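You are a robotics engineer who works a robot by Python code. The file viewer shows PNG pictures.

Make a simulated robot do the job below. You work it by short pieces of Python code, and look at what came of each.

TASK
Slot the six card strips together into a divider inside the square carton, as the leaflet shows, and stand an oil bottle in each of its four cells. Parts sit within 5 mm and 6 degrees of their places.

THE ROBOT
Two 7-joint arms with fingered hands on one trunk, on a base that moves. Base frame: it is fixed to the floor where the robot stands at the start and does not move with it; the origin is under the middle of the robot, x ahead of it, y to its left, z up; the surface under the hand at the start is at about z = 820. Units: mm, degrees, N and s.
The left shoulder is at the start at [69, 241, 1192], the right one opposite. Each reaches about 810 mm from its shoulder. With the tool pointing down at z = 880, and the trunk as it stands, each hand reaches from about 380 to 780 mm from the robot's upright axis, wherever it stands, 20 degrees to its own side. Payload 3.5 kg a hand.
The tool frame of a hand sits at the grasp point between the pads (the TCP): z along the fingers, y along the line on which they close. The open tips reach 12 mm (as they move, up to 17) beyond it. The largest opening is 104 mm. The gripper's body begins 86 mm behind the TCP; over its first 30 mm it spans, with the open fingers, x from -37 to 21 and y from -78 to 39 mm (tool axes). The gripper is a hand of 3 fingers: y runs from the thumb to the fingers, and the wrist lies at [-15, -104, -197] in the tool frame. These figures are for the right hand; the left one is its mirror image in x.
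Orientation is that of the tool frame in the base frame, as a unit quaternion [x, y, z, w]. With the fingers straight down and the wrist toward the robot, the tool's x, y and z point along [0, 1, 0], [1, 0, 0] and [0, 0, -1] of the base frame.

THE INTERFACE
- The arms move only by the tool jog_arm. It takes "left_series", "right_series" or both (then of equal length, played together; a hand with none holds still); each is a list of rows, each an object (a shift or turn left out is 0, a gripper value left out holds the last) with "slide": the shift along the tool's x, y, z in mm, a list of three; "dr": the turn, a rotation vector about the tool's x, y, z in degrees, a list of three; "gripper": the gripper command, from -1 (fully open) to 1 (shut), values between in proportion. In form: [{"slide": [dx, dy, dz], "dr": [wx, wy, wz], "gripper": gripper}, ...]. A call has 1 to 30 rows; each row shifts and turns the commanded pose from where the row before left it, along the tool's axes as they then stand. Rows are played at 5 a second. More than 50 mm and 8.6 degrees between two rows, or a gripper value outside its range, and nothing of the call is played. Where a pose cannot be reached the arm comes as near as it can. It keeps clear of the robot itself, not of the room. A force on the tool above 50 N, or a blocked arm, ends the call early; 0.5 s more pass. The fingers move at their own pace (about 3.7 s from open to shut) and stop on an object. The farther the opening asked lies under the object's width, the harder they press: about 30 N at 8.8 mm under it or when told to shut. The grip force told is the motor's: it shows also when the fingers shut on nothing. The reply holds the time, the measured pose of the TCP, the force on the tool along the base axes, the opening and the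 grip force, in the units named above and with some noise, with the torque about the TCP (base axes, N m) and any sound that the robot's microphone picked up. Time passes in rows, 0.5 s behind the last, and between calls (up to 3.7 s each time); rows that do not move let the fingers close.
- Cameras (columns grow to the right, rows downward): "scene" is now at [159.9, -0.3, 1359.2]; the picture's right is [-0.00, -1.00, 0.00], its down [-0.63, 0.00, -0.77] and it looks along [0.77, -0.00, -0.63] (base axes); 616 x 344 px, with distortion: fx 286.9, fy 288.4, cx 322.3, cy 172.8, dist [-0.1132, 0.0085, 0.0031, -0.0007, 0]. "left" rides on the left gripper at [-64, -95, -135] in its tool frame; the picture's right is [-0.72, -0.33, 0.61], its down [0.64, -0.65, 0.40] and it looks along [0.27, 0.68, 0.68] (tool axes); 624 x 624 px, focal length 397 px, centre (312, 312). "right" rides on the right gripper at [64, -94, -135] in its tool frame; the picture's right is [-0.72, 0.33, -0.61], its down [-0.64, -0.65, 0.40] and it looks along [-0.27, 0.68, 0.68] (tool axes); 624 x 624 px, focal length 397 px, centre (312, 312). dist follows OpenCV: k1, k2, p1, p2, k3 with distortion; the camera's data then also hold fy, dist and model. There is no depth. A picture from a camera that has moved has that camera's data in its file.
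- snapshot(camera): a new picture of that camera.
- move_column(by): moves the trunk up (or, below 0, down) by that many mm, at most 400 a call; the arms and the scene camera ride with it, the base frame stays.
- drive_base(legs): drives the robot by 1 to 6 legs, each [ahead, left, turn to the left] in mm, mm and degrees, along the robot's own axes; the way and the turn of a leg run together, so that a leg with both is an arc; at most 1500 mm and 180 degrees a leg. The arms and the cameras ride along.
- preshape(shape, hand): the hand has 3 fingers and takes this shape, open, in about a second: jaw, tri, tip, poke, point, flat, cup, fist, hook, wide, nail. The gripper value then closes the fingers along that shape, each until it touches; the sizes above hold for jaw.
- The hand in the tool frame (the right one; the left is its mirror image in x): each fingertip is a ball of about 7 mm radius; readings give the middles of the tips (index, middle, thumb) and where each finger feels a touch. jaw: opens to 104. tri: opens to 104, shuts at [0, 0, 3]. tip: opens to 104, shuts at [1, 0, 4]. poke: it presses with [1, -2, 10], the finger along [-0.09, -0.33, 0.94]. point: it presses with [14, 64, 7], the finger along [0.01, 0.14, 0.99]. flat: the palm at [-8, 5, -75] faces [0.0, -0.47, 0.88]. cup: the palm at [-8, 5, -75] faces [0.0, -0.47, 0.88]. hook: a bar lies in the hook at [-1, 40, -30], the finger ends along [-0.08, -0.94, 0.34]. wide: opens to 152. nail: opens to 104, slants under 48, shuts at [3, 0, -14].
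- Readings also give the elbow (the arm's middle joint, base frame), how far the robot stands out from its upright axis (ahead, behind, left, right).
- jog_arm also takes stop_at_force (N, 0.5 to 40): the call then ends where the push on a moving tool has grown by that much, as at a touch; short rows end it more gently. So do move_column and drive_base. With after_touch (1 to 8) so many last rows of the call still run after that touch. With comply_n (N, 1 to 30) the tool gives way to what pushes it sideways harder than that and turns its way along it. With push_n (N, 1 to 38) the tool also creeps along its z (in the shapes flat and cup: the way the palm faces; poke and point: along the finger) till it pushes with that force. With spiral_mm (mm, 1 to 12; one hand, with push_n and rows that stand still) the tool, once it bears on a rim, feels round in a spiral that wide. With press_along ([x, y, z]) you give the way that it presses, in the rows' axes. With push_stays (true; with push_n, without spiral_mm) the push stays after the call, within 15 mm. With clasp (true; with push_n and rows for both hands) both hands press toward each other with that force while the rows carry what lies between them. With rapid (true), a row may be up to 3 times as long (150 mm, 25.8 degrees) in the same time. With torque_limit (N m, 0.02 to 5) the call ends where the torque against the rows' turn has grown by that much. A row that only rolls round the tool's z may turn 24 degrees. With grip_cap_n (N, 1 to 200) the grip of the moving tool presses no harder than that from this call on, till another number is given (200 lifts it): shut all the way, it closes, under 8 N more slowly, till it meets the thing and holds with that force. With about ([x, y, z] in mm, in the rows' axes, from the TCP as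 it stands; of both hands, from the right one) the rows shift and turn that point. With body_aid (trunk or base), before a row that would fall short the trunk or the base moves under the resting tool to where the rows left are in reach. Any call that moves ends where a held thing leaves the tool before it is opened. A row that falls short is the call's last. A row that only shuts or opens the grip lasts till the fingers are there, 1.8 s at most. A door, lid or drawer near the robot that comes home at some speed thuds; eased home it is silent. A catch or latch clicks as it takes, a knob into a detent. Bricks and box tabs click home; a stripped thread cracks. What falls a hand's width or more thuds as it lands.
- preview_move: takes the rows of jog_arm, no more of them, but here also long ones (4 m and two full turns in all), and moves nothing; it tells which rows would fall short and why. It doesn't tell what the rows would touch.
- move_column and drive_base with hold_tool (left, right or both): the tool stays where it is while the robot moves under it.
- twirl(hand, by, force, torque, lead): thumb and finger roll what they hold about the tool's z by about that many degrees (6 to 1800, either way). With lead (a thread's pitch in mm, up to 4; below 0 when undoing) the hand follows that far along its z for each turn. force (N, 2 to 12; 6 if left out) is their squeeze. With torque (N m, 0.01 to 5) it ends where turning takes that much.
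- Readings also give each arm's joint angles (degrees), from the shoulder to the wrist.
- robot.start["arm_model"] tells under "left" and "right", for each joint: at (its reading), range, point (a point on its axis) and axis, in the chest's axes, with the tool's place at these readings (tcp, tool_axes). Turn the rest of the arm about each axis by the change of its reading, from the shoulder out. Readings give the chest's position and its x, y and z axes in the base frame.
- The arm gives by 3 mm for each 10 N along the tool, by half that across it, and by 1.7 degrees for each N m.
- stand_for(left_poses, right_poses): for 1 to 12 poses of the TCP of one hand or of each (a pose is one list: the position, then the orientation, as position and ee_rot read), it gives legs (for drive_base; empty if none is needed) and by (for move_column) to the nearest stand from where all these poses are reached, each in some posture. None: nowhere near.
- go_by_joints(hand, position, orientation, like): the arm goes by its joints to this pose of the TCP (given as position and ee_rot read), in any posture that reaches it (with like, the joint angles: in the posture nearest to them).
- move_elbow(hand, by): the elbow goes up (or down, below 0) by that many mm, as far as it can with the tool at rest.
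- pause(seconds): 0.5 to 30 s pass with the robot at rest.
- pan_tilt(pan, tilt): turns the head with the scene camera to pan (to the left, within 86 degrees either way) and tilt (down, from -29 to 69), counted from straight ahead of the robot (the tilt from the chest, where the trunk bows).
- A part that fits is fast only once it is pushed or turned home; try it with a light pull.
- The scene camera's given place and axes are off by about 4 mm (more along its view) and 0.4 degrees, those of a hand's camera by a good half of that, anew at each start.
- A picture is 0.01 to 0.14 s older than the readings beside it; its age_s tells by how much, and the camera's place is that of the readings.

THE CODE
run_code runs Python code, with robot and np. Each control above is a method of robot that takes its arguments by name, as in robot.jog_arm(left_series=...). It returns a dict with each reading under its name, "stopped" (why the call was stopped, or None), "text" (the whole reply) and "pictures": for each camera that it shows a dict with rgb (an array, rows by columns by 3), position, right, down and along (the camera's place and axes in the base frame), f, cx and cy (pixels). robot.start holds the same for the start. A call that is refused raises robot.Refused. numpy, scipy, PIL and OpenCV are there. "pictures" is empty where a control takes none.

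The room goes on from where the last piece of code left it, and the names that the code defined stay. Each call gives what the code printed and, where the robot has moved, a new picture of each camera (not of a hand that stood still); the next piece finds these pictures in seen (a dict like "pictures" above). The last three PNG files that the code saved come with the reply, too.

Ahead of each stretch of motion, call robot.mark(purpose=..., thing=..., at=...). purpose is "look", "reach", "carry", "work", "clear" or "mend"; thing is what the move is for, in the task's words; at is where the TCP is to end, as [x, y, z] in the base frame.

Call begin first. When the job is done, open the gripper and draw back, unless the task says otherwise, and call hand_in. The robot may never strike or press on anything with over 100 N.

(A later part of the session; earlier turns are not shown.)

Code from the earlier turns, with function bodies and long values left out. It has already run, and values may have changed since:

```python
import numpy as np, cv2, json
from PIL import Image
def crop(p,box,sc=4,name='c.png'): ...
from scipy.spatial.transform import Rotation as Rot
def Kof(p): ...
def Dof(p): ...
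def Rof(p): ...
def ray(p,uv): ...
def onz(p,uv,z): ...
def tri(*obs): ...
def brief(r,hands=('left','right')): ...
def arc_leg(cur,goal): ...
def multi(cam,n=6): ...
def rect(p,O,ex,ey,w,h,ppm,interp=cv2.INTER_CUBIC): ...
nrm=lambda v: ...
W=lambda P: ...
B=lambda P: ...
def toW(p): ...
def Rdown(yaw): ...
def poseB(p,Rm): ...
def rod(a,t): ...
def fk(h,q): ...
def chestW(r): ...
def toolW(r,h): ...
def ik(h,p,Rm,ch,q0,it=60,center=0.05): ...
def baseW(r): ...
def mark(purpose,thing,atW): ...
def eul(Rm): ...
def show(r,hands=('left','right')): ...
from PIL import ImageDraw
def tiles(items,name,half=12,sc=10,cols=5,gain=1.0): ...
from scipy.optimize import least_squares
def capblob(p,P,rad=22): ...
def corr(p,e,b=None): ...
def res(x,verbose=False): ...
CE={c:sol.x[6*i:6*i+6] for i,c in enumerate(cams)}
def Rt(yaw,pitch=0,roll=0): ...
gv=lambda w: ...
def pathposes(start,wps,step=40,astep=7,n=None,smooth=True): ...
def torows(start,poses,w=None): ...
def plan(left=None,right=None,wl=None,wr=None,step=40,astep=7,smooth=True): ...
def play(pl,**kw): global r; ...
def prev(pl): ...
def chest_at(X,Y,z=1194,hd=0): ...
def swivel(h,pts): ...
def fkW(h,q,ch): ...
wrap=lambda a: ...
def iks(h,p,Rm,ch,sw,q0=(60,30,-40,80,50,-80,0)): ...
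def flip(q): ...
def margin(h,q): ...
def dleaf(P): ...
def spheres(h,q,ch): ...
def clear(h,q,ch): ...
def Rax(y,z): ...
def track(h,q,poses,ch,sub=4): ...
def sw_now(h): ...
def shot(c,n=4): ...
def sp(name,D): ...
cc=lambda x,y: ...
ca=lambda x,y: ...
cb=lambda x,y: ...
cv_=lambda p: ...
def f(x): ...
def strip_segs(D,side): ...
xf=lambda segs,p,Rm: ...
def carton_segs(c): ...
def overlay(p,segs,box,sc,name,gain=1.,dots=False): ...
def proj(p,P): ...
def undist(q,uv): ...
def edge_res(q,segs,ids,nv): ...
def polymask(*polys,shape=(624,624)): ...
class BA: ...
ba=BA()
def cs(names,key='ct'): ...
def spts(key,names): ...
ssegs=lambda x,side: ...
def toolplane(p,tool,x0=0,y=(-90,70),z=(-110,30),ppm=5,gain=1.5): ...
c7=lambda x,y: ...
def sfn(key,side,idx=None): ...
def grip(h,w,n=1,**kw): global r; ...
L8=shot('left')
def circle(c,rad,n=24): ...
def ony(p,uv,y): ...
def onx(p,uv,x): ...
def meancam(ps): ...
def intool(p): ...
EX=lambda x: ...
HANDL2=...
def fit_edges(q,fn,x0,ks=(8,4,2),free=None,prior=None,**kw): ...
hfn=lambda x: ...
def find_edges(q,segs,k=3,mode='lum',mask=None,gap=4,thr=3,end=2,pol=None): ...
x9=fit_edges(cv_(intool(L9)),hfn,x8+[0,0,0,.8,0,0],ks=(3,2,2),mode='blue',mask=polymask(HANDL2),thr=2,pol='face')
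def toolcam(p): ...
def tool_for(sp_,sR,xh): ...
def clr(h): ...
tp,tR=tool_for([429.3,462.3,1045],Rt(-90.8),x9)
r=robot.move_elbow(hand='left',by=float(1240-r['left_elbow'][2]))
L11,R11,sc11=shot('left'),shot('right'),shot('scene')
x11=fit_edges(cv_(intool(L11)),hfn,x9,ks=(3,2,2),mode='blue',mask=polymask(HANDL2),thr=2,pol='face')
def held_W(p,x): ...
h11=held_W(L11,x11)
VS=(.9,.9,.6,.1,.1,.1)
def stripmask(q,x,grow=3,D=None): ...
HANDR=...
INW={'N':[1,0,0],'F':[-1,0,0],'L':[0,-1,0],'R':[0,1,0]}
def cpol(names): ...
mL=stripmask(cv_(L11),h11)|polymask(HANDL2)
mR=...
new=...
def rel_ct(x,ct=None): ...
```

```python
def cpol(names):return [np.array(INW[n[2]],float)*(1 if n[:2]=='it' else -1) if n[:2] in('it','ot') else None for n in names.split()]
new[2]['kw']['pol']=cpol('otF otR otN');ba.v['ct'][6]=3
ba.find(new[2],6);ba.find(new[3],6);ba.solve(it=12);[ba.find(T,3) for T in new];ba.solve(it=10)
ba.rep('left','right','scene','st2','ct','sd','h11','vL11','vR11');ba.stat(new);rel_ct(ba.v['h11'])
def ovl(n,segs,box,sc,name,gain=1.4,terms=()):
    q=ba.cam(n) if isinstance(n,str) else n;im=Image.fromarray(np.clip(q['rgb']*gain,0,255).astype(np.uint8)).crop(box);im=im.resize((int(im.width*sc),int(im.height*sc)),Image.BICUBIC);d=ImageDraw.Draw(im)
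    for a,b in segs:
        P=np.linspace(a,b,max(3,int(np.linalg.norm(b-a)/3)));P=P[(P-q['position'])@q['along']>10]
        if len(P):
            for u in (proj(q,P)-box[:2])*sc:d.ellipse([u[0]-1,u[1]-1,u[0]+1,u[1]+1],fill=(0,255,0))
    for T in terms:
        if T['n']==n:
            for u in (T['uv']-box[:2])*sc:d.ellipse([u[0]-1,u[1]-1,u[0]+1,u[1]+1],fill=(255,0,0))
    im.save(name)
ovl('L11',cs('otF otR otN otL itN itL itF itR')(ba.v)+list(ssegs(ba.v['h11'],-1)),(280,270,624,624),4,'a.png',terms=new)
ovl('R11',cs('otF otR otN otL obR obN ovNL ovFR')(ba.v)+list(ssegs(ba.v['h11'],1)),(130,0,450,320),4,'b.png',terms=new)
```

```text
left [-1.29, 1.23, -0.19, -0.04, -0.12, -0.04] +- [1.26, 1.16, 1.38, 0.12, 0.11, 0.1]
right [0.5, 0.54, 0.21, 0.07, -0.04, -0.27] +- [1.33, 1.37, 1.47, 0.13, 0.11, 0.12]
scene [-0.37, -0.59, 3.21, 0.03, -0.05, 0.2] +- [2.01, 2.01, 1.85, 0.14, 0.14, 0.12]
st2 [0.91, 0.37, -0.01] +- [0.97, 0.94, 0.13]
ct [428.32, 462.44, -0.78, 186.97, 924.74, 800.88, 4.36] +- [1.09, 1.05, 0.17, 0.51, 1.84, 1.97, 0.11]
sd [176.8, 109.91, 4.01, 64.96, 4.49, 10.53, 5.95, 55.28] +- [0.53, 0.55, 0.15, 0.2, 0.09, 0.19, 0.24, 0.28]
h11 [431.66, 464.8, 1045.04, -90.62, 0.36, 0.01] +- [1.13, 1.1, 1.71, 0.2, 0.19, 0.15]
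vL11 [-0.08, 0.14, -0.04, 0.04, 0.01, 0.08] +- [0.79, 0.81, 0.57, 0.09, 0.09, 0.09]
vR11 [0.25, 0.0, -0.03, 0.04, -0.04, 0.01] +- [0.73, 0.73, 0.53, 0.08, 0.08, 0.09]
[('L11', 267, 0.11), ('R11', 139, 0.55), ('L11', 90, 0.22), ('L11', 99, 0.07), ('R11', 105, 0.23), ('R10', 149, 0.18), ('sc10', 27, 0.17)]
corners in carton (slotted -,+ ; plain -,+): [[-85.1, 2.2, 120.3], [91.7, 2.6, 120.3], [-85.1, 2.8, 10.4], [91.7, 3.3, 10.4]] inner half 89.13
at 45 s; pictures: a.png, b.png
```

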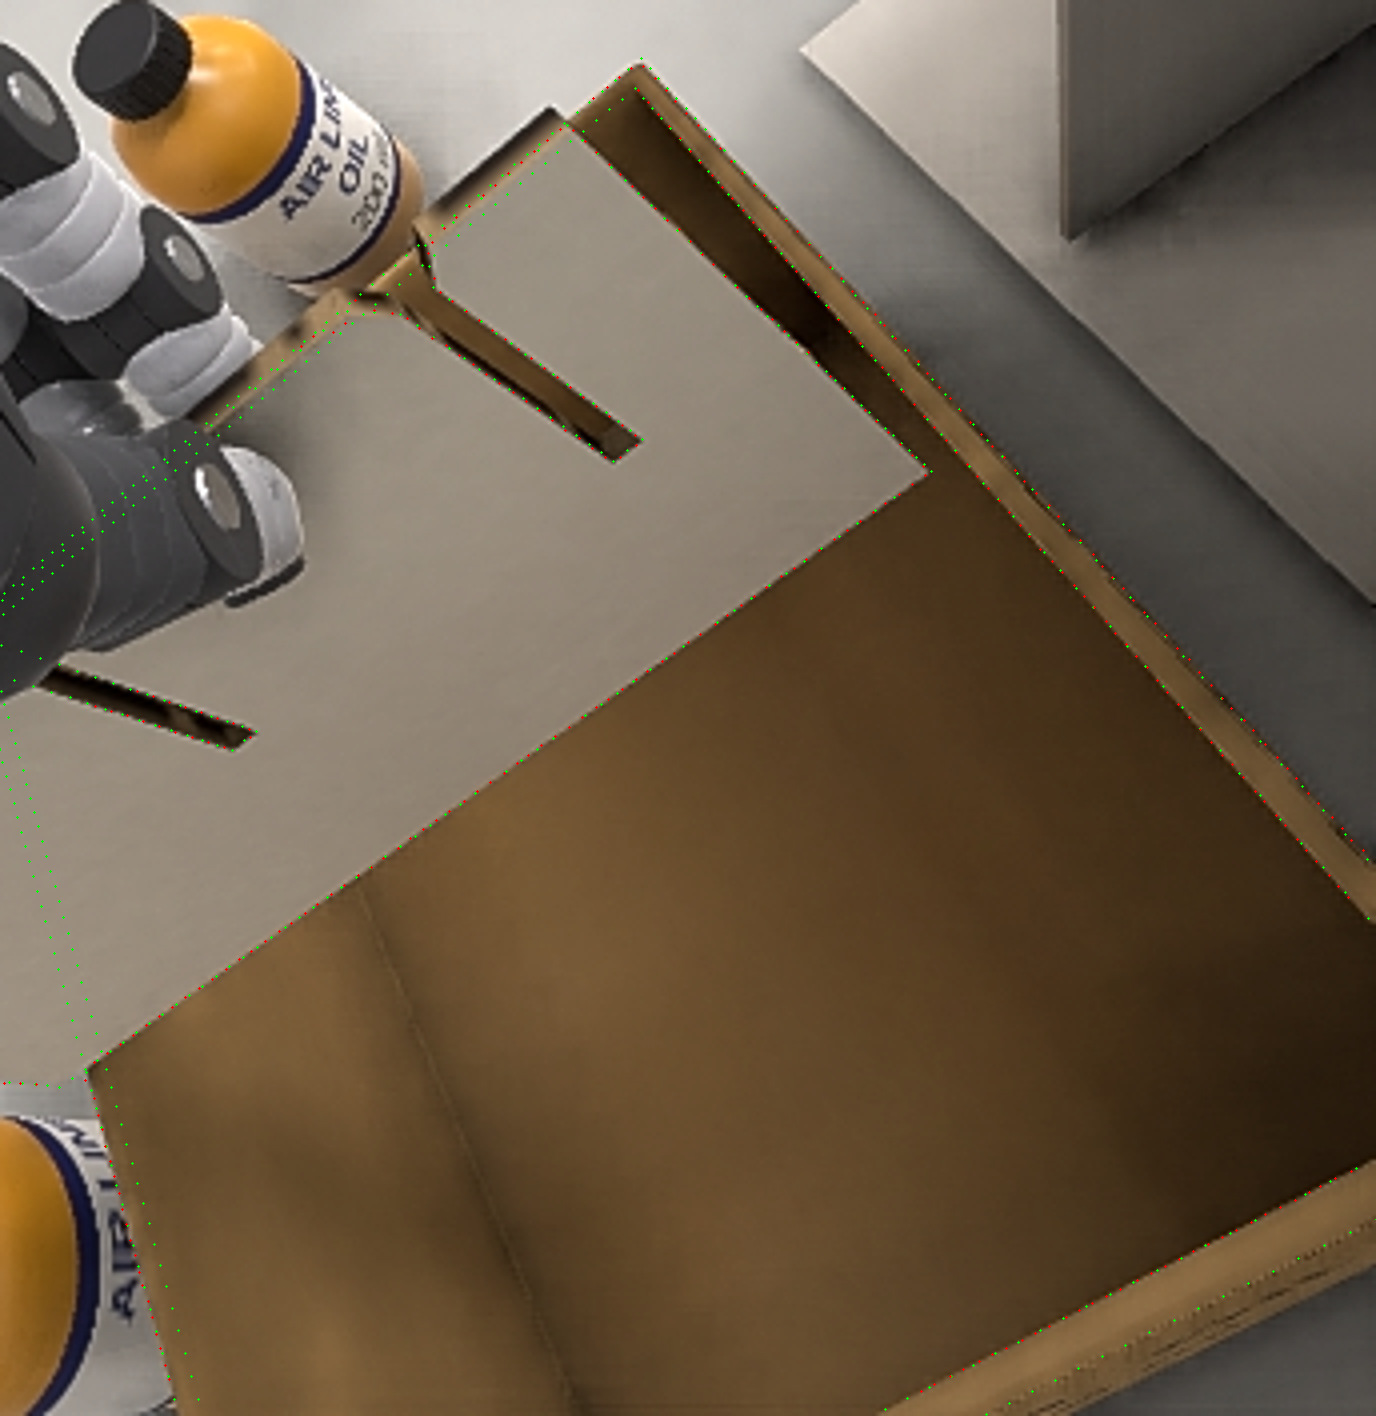

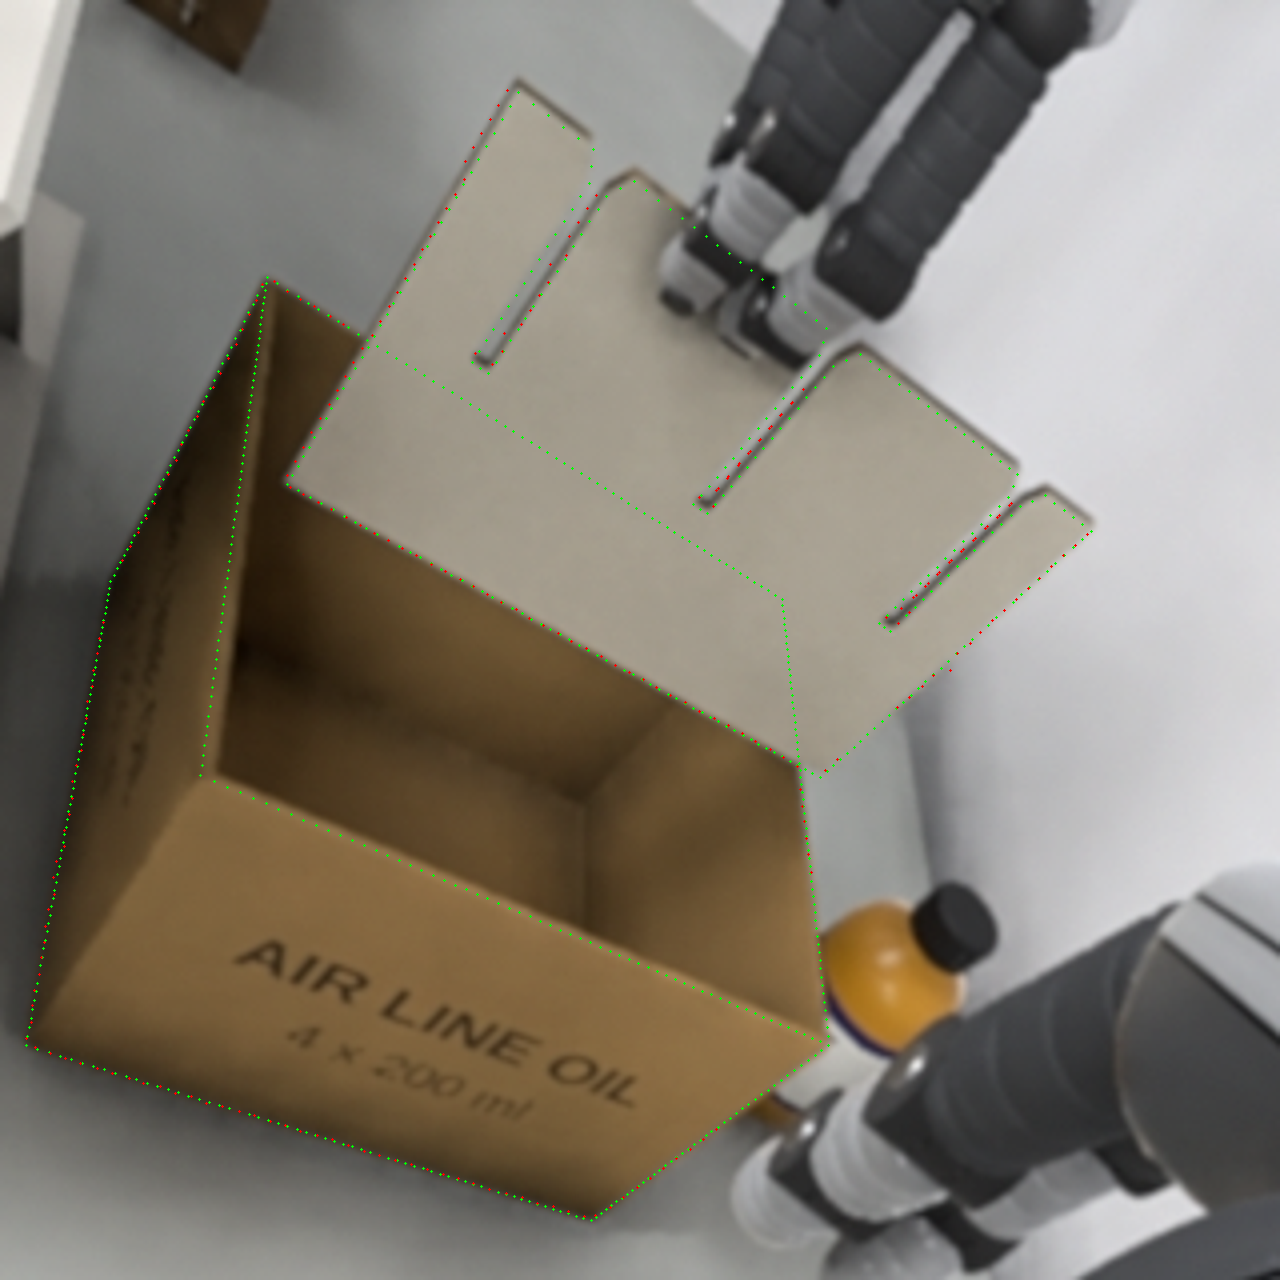

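```python
def moved(h,cur,tgt):
    P,Rm=toolW(r,h);dR=Rt(*tgt[3:])@Rt(*cur[3:]).T;return np.array(tgt[:3])+dR@(P-cur[:3]),dR@Rm
def inct(x,y,z):
    c=ba.v['ct'];return Rot.from_euler('z',c[2],degrees=True).apply([x,y,0])+[c[0],c[1],c[4]+z]
def cam_on_carton(p,mask,outer='otF otR otN',inner='itN itL',ks=(6,3,2)):
    e=np.zeros(6);cam=lambda e:corr(p,CE[p['cam']]+e,ba.v['st2'])
    for k in ks:
        q=cam(e);E=[]
        for names,mode in((outer,'sat'),(inner,'red')):
            if names:S=cs(names)(ba.v);ids,uv=find_edges(q,S,k=k,mode=mode,mask=mask,pol=cpol(names));E.append((S,ids,undist(q,uv)))
        o=least_squares(lambda e:np.r_[np.concatenate([edge_res(cam(e),*a) for a in E]),.7*e/[3,3,1,.15,.15,.15]],e,loss='soft_l1',f_scale=.5);e=o.x
    print(p['cam'],'view shift',np.round(e,2).tolist(),'n',[np.bincount(a[1]).tolist() for a in E],'med',round(float(np.median(np.abs(o.fun))),2));return cam(e)
def meas_left(xh,**kw):
    p=shot('left');qt=cv_(intool(p));xh=fit_edges(qt,hfn,xh,ks=(4,2,2),mode='blue',mask=kw.pop('smask',polymask(HANDL2)),thr=2,pol='face')
    def toWx(q):
        M=Rof(q)@Rof(qt).T;return np.r_[q['position']+M@(xh[:3]-qt['position']),eul(M@EX(xh[3:]))]
    q=cam_on_carton(p,stripmask(cv_(p),toWx(cv_(p)))|polymask(HANDL2)|kw.pop('extra',False),**kw);x=toWx(q);print('strip',np.round(x,2).tolist());rel_ct(x);return p,q,xh,x
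cur=ba.v['h11'].copy();CY=ba.v['ct'][2]
tgt=np.r_[inct(0,0,113),-90+CY,0,0]
play(plan(left=[moved('left',cur,tgt)],step=4));clr('left')
L12,q12,x12,cur=meas_left(x11)
```

```text
t 46.3 stopped None base [-190.7  421.4    0.6] chest [-140.2  420.6 1193.2] bow 7.9
  left [ 393.2  463.7 1031. ] ypr [-91.1  -3.1   0.8] F [-0.4 -0.5 -0.4] T [ 17.  -10.5  40. ] w 0.1 gf 14.8 q [107.2, 17.6, -102.6, 57.1, 137.1, -64.0, -62.6] elb [ 168.7  723.1 1234.1]
   left_touch [[-5.0, 3.0, 3.4], [9.8, 1.2, 2.9], [0.2, -1.6, 3.5]]
   left joints allow a turn about the tool's z of [20.0, -60.0]
left swivel 102.7 {'upper': 138, 'fore': 117, 'wrist': 171, 'hand': 108, 'cam': 96, 'fing': 115}
fit [36.36, 3.26, -2.13, 3.42, -2.26, -2.21] n 118 med 0.62
left view shift [1.06, 1.01, 0.85, 0.21, -0.03, 0.04] n [[15, 4, 69], [60, 27]] med 0.86
strip [430.29, 460.88, 1033.68, -89.05, 0.21, -1.4]
corners in carton (slotted -,+ ; plain -,+): [[-86.3, -4.2, 111.1], [90.3, 1.1, 106.8], [-89.0, -3.9, 1.2], [87.6, 1.5, -3.1]] inner half 89.13
at 46 s; pictures: scene, left
```

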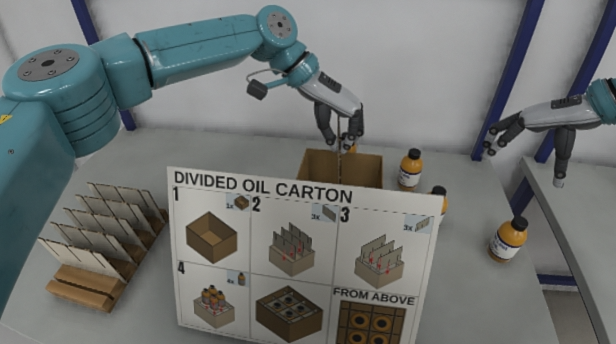

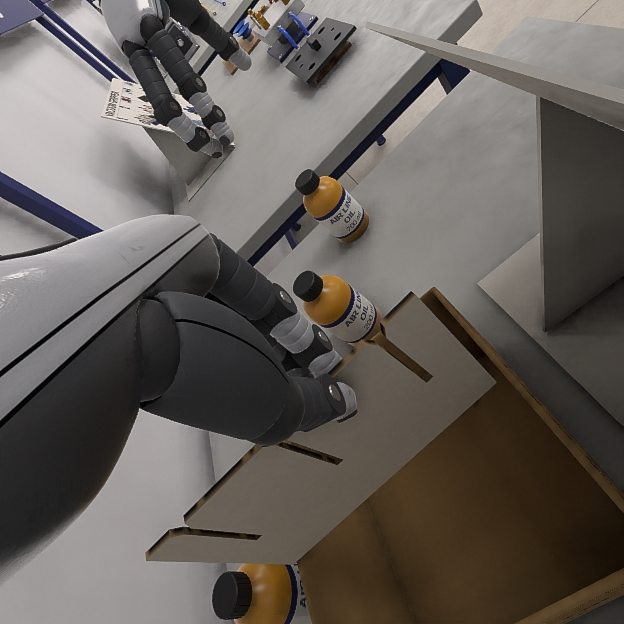

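```python
def pnp(q,obs,x0,R=EX):
    o=least_squares(lambda x:np.concatenate([proj(q,x[:3]+R(x[3:])@sp(n,ba.v['sd']))[0]-uv for n,uv in obs]),x0);print('pnp',o.x,np.abs(o.fun).max());return o.x
xx=pnp(cv_(intool(L12)),[(('c',-1,0,-1),(417,296)),(('c',-1,1,-1),(497,382)),(('c',1,1,-1),(295,564)),(('c',1,0,-1),(146,561))],x11)
L12,q12,x12,cur=meas_left(xx,ks=(8,4,2))
R12=shot('right');ovl(q12,cs('otF otR otN otL itN itL itF itR')(ba.v)+list(ssegs(cur,-1)),(130,270,624,624),3,'a.png')
ovl(corr(R12,CE['right']+ba.v['vR11'],ba.v['st2']),cs('otF otR otN otL obR obN ovNL ovFR')(ba.v)+list(ssegs(cur,1)),(130,0,450,320),4,'b.png')
Image.fromarray(np.hstack([p['rgb'][260:460,220:400] for p in(L8,L11,L12)])).resize((1620,600),Image.BICUBIC).save('c.png')
print(r['text'])
```

```text
pnp [34.9 -3.2 -5.8  1.3  1.3 -7.4] 1.1755171628138328
fit [34.91, -3.08, -5.98, 1.5, 1.49, -7.44] n 279 med 0.09
left view shift [1.08, 0.7, 0.82, 0.17, -0.03, 0.04] n [[13, 4, 69], [71, 26]] med 0.66
strip [428.77, 467.43, 1037.24, -83.64, -1.74, 2.07]
corners in carton (slotted -,+ ; plain -,+): [[-87.3, -6.1, 109.3], [88.0, 16.1, 115.7], [-82.9, -8.9, -0.5], [92.4, 13.3, 5.9]] inner half 89.13
t: 46.3
left_position: [1484.7, 29.4, 1031.0]
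left_ee_rot: [0.868, -0.496, -0.007, 0.027]
left_contact_force: [-0.6, 0.1, -0.4]
left_ft_torque: [0.0, -0.02, 0.04]
left_grip_width: 0.1
left_grasp_force: 14.8
left_shape: jaw
left_fingertips: [[-5.0, 7.8, 3.8], [11.0, 6.4, 3.6], [-0.8, -5.8, 1.9]]
left_touch: [[-5.0, 3.0, 3.4], [9.8, 1.2, 2.9], [0.2, -1.6, 3.5]]
left_joint angles: [107.2, 17.6, -102.6, 57.1, 137.1, -64.0, -62.6]
left_elbow: [1588.0, 356.5, 1234.1]
right_position: [1198.8, -92.9, 1059.8]
right_ee_rot: [0.696, 0.718, -0.002, -0.001]
right_contact_force: [0.0, 0.2, -0.5]
right_ft_torque: [0.01, 0.01, -0.01]
right_grip_width: 103.7
right_grasp_force: 0.1
right_shape: jaw
right_fingertips: [[5.4, 58.6, 2.7], [-11.3, 59.0, 5.5], [0.2, -59.1, 2.1]]
right_joint angles: [69.3, 45.1, -30.9, 89.7, 84.8, -93.2, -27.1]
right_elbow: [910.6, 33.9, 1103.7]
left joints allow a turn about the tool's z of: [20.0, -60.0]
trunk travel left (down, up): [-288.0, 466.0]
robot x, y, heading: [1142.7, 504.5, -57.8]
stands out: [648.0, 240.0, 377.0, 519.0]
chest position: [1168.5, 461.1, 1193.2]
chest axes: [[0.5236, -0.8409, -0.137], [0.8489, 0.5286, 0.0], [0.0724, -0.1163, 0.9906]]
head pan, tilt: [8.0, 42.1]
at 46 s; pictures: a.png, b.png, c.png
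```

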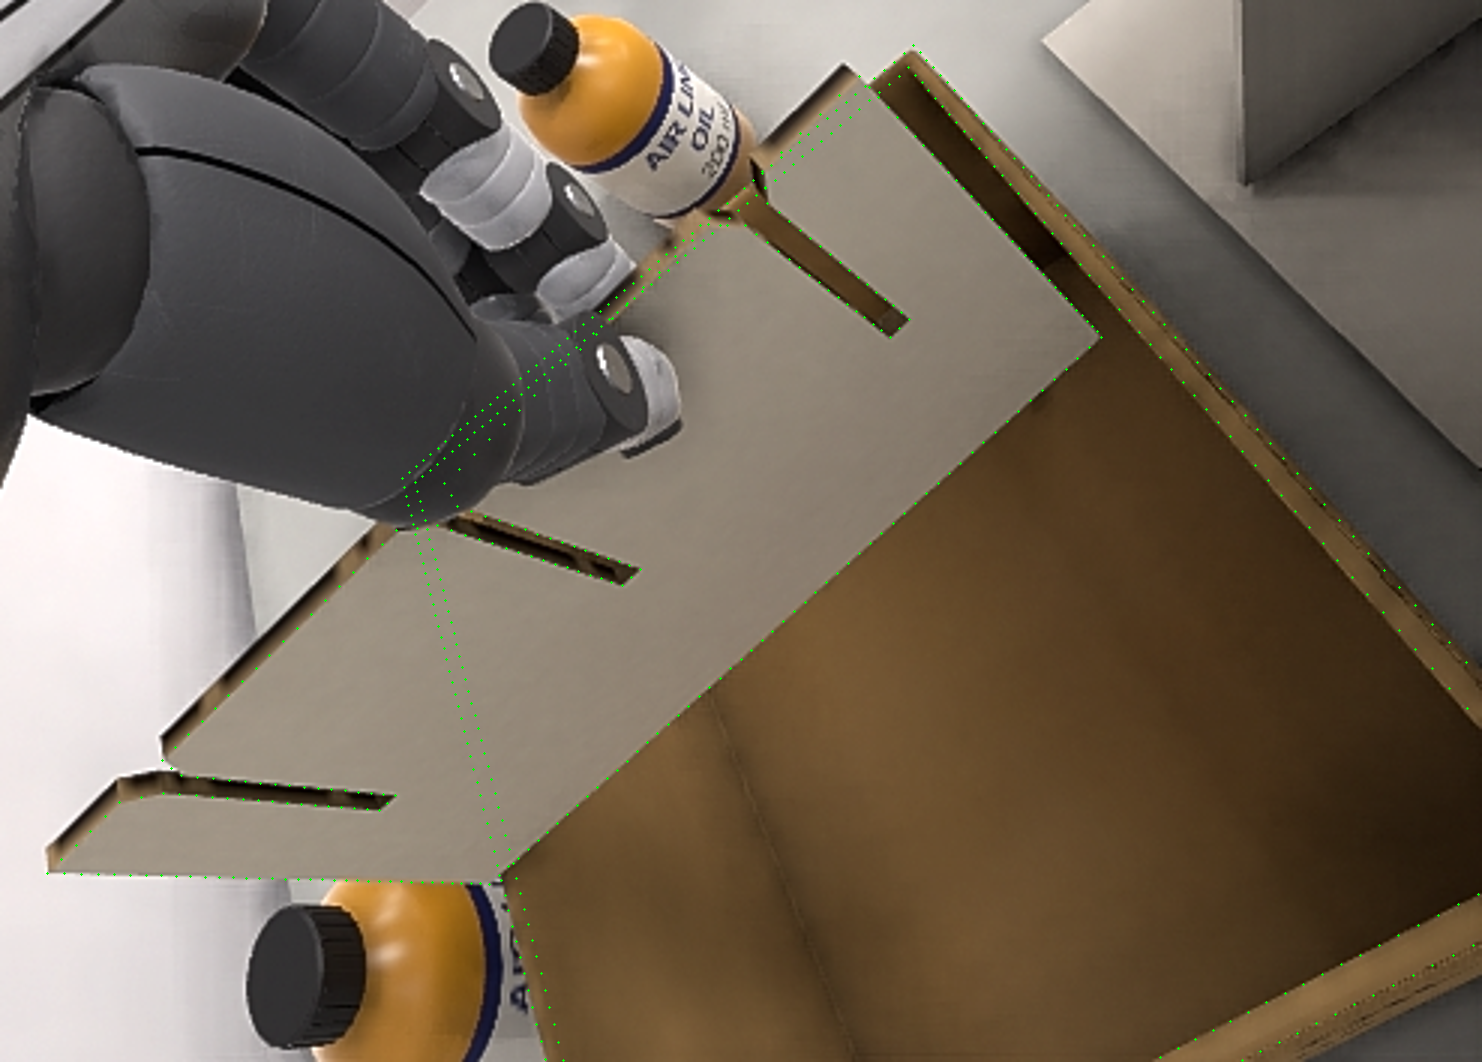

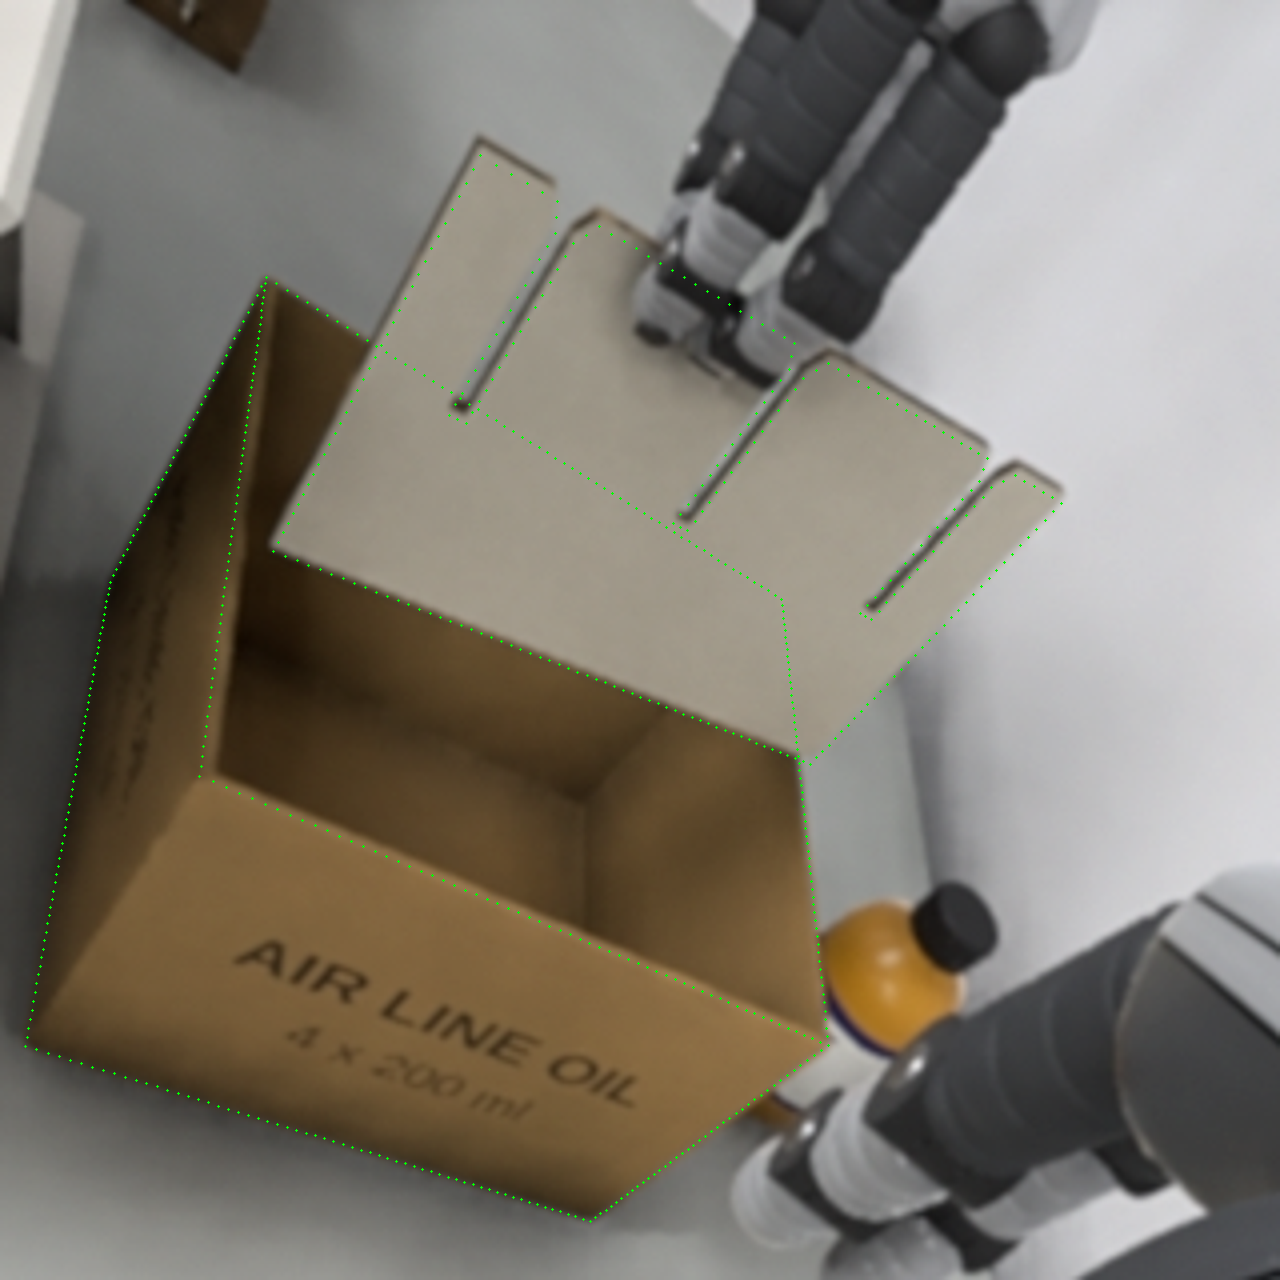

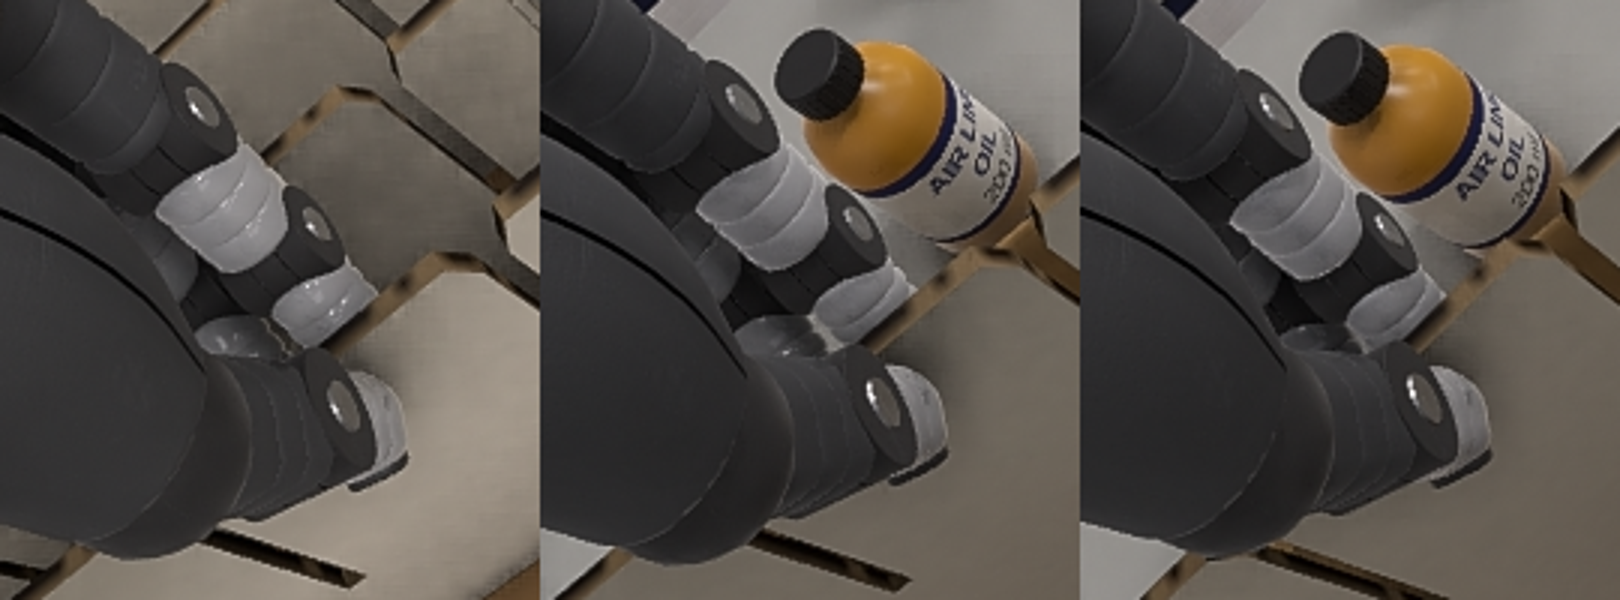

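```python
def inhand(xh,n=2):return fit_edges(cv_(intool(shot('left',n))),hfn,xh,ks=(5,2,2),mode='blue',mask=polymask(HANDL2),thr=2,pol='face')
for i in range(2):
    r=robot.pause(seconds=1.5);print(r['left_fingertips'],r['left_grasp_force'],r.get('left_mean force'));x12=inhand(x12)
```

```text
[[-4.4, 7.1, 3.6], [10.5, 6.9, 3.6], [-0.8, -5.8, 1.9]] 14.7 [0.09, -0.05, -0.21]
fit [34.14, -4.37, -10.53, 0.83, 2.17, -4.77] n 212 med 0.21
[[-4.4, 7.1, 3.6], [10.5, 6.9, 3.6], [-0.8, -5.8, 1.9]] 14.8 [0.26, 0.05, -0.19]
fit [35.07, -1.36, -6.42, 1.6, 1.73, -4.47] n 271 med 0.08
at 49 s; pictures: scene
```

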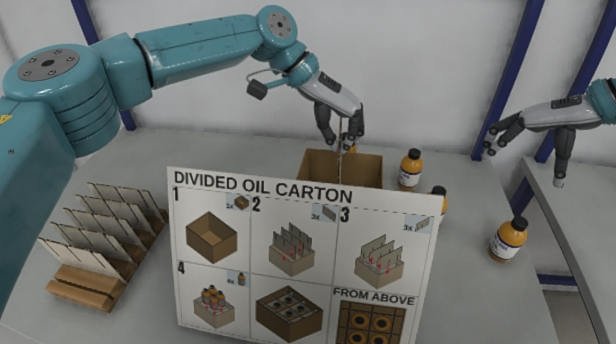

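```python
for i in range(2):
    r=robot.pause(seconds=2.0) if i==0 else robot.jog_arm(left_series=[{}]*3);print(r['left_fingertips'],r['left_grasp_force'],r.get('left_mean force'));x12=inhand(x12)
```

```text
[[-4.4, 7.1, 3.6], [11.1, 7.2, 3.1], [0.5, -6.2, 3.1]] 14.5 [-0.18, 0.11, -0.21]
fit [34.93, -2.4, -9.45, 1.69, 0.44, -1.92] n 198 med 0.2
[[-4.4, 7.1, 3.6], [11.1, 7.2, 3.1], [0.5, -6.2, 3.1]] 14.9 [-0.12, 0.13, -0.16]
fit [35.75, 0.44, -5.52, 2.42, -0.04, -1.64] n 266 med 0.09
at 52 s; pictures: scene
```

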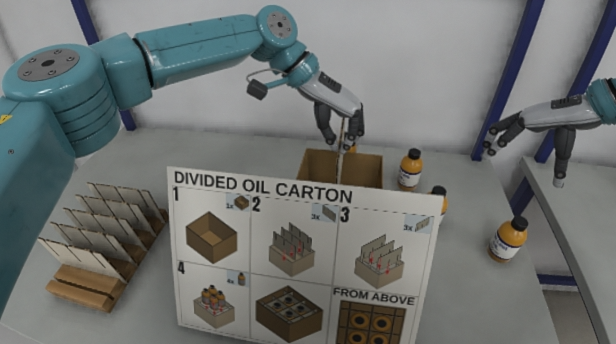

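```python
import io,contextlib
def quiet(f,*a,**k):
    with contextlib.redirect_stdout(io.StringIO()):return f(*a,**k)
def fit_multi(q,fn,x0,starts,**kw):
    best=None
    for d in starts:
        x=quiet(fit_edges,q,fn,np.array(x0)+d,ks=(6,3,2),**kw);ids,uv=find_edges(q,fn(x),k=2,**{k:v for k,v in kw.items() if k!='prior'});n=int((np.abs(edge_res(q,fn(x),ids,undist(q,uv)))<.5).sum())
        if best is None or n>best[0]:best=(n,x)
    print('fit',np.round(best[1],2).tolist(),'inliers',best[0]);return best[1]
ST=[np.array(d,float) for d in([0,0,0,0,0,0],[0,-2,0,-.6,1,-3],[0,2,0,.6,-1,3],[0,-4,0,-1.2,2,-6.5])]
def inhand(xh,p=None,mask=None):return fit_multi(cv_(intool(p or shot('left',2))),hfn,xh,ST,mode='blue',mask=polymask(HANDL2) if mask is None else mask,thr=2,pol='face')
for i in range(3):
    r=robot.pause(seconds=2.0);print(r['left_fingertips'],r['left_grasp_force'],r.get('left_mean force'));x12=inhand(x12)
```

```text
[[-4.4, 7.1, 3.6], [11.1, 7.2, 3.1], [0.5, -6.2, 3.1]] 15.3 [-0.15, -0.01, -0.02]
fit [35.75, 0.44, -5.5, 2.42, -0.03, -1.64] inliers 246
[[-4.4, 7.1, 3.6], [11.1, 7.2, 3.1], [0.5, -6.2, 3.1]] 15.2 [0.01, 0.06, -0.04]
fit [35.75, 0.44, -5.51, 2.42, -0.03, -1.64] inliers 248
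[[-4.4, 7.1, 3.6], [12.6, 7.2, 3.8], [0.5, -6.2, 3.1]] 14.9 [0.16, -0.09, 0.09]
fit [35.77, -0.31, -5.31, 2.36, -0.11, -2.7] inliers 247
at 58 s; pictures: scene
```

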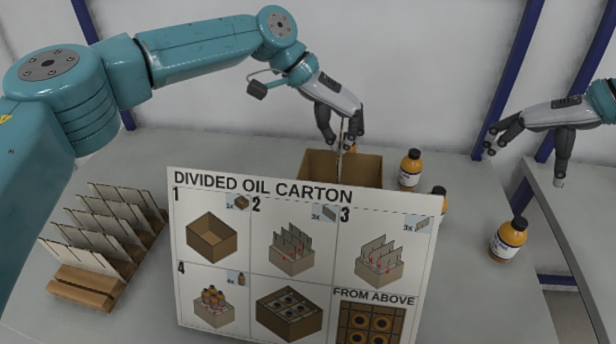

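```python
def meas_left(xh,smask=None,extra=False,**kw):
    p=shot('left');qt=cv_(intool(p));xh=inhand(xh,p,smask)
    def toWx(q):
        M=Rof(q)@Rof(qt).T;return np.r_[q['position']+M@(xh[:3]-qt['position']),eul(M@EX(xh[3:]))]
    q=cam_on_carton(p,stripmask(cv_(p),toWx(cv_(p)))|polymask(HANDL2)|extra,**kw);x=toWx(q);print('strip',np.round(x,2).tolist());rel_ct(x);return p,q,xh,x
L13,q13,x13,cur=meas_left(x12,outer='otF otR',ks=(8,4,2))
ovl(q13,cs('otF otR otN otL itN itL itF itR')(ba.v)+list(ssegs(cur,-1)),(280,270,624,624),4,'a.png')
```

```text
fit [35.76, -0.35, -5.37, 2.35, -0.09, -2.71] inliers 248
left view shift [0.99, -0.26, 0.64, 0.01, -0.01, -0.01] n [[16, 4], [71, 26]] med 0.06
strip [429.19, 464.56, 1037.24, -88.28, -0.72, 0.73]
corners in carton (slotted -,+ ; plain -,+): [[-87.5, -1.7, 111.4], [89.2, 6.0, 113.6], [-86.0, -3.1, 1.5], [90.6, 4.7, 3.7]] inner half 89.13
at 58 s; pictures: a.png
```

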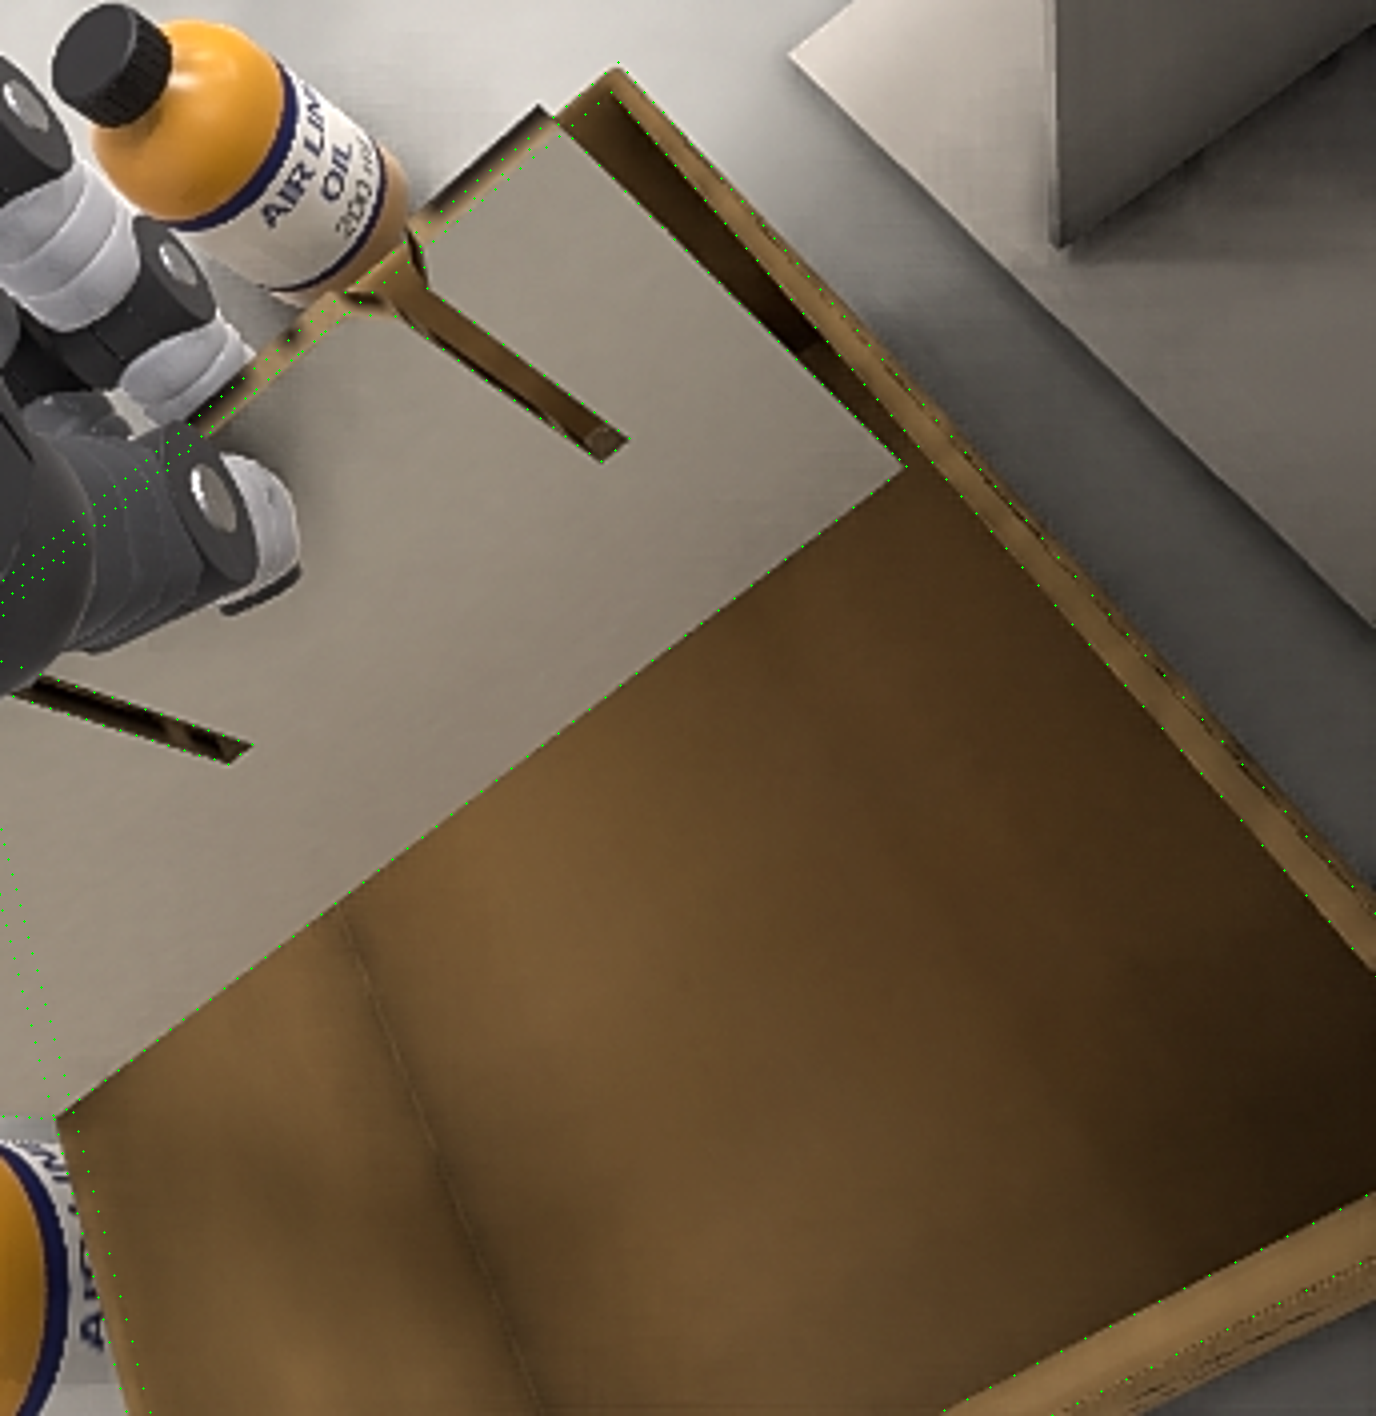

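```python
def seq(h,cur,tg,**kw):
    return {h+'_series':torows(toolW(r,h),[moved(h,cur,t) for t in tg],**kw)}
Lo=lambda x,y,z,yaw=0,pitch=0,roll=0:np.r_[inct(x,y,z),-90+ba.v['ct'][2]+yaw,pitch,roll]
tg=[Lo(.3,1,112.5,6,0,.3),Lo(0,0,112.5,9),Lo(0,0,111,9),Lo(0,0,107,9),Lo(0,0,100,9),Lo(0,0,90,6),Lo(0,0,80,3),Lo(0,0,70,0)]
play(seq('left',cur,tg),stop_at_force=2.0);clr('left')
L14,q14,x14,cur=meas_left(x13,outer='otF otR',ks=(8,4,2))
```

```text
t 60.8 stopped None base [-190.7  421.4    0.6] chest [-140.   420.7 1192.9] bow 7.9
  left [391.8 462.6 990.4] ypr [-93.6  -2.5   0. ] F [-0.4 -0.2  0.8] T [5.2 8.5 0. ] w 0.1 gf 15.3 q [102.5, 15.7, -102.7, 53.6, 136.8, -64.5, -67.6] elb [ 171.5  715.8 1206. ]
   left_touch [[-5.9, 3.2, 4.1], [12.3, 1.6, 4.1], [-0.1, -2.5, 3.4]]
   left joints allow a turn about the tool's z of [20.0, -50.0]
left swivel 102.3 {'upper': 115, 'fore': 86, 'wrist': 150, 'hand': 99, 'cam': 72, 'fing': 114}
fit [35.82, -0.24, -5.25, 2.34, -0.1, -2.55] inliers 237
left view shift [0.81, 0.25, 1.52, -0.04, -0.01, 0.08] n [[20, 21], [52, 34]] med 0.06
strip [428.3, 462.62, 994.71, -90.97, -0.18, -0.19]
corners in carton (slotted -,+ ; plain -,+): [[-88.4, 0.5, 70.2], [88.4, -0.1, 69.7], [-88.8, 0.1, -39.7], [88.0, -0.5, -40.2]] inner half 89.13
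at 61 s; pictures: scene, left
```

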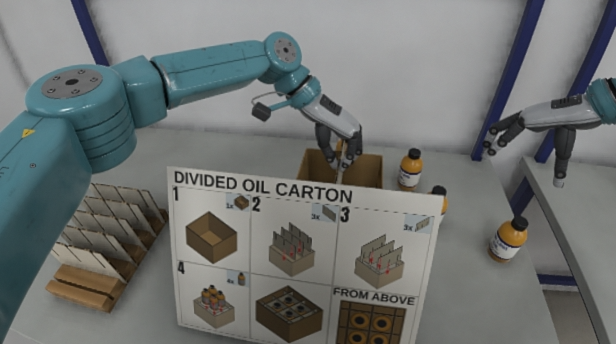

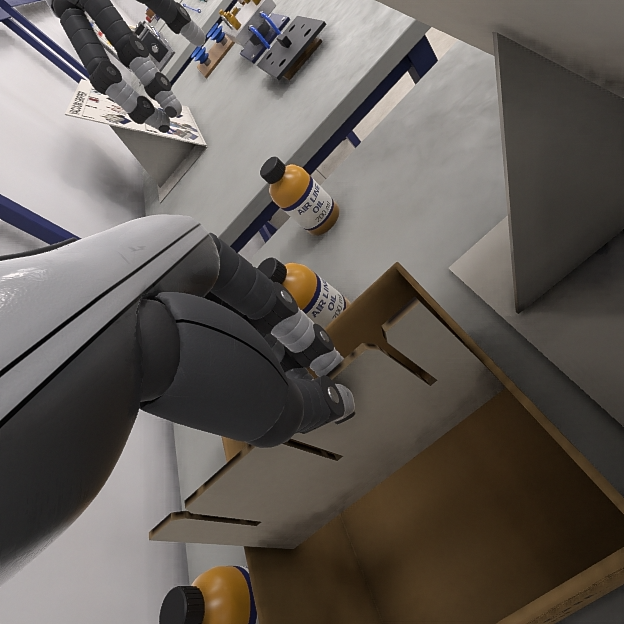

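```python
tg=[Lo(0,0,z) for z in np.linspace(65,-4,15)]+[Lo(0,0,-4)]*3
play(seq('left',cur,tg),stop_at_force=3.0);clr('left')
L15,q15,x15,cur=meas_left(x14,outer='otF otR',ks=(8,4,2))
ovl(q15,cs('otF otR otN otL itN itL itF itR')(ba.v)+list(ssegs(cur,-1)),(130,150,624,624),3,'a.png',2)
```

```text
t 64.5 stopped None base [-190.7  421.4    0.6] chest [-140.5  419.4 1192.6] bow 7.9
  left [391.7 463.  916.2] ypr [-93.6  -2.2   0.1] F [-0.5  0.5  0. ] T [-11.8  19.   10. ] w 0.1 gf 15.3 q [95.2, 14.2, -104.2, 50.6, 135.8, -59.7, -72.8] elb [ 176.5  707.4 1168.8]
   left_mean force [0.22, -0.04, -0.28]
   left_touch [[-6.5, 2.6, 3.6], [10.9, 2.3, 2.5], [0.6, -2.4, 2.4]]
   right_mean force [-0.31, 0.32, -0.2]
   left joints allow a turn about the tool's z of [10.0, -50.0]
left swivel 102.6 {'upper': 83, 'fore': 33, 'wrist': 114, 'hand': 109, 'cam': 52, 'fing': 133}
fit [35.77, -0.11, -6.42, 2.22, 0.66, -2.24] inliers 213
left view shift [-0.12, 0.08, 0.85, -0.02, 0.03, -0.06] n [[35, 22], [70]] med 0.04
strip [428.26, 463.42, 923.13, -91.25, 0.02, 0.59]
corners in carton (slotted -,+ ; plain -,+): [[-88.5, 1.7, -2.5], [88.3, 0.3, -0.7], [-87.3, 1.7, -112.4], [89.5, 0.3, -110.6]] inner half 89.13
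at 65 s; pictures: scene, left, a.png
```

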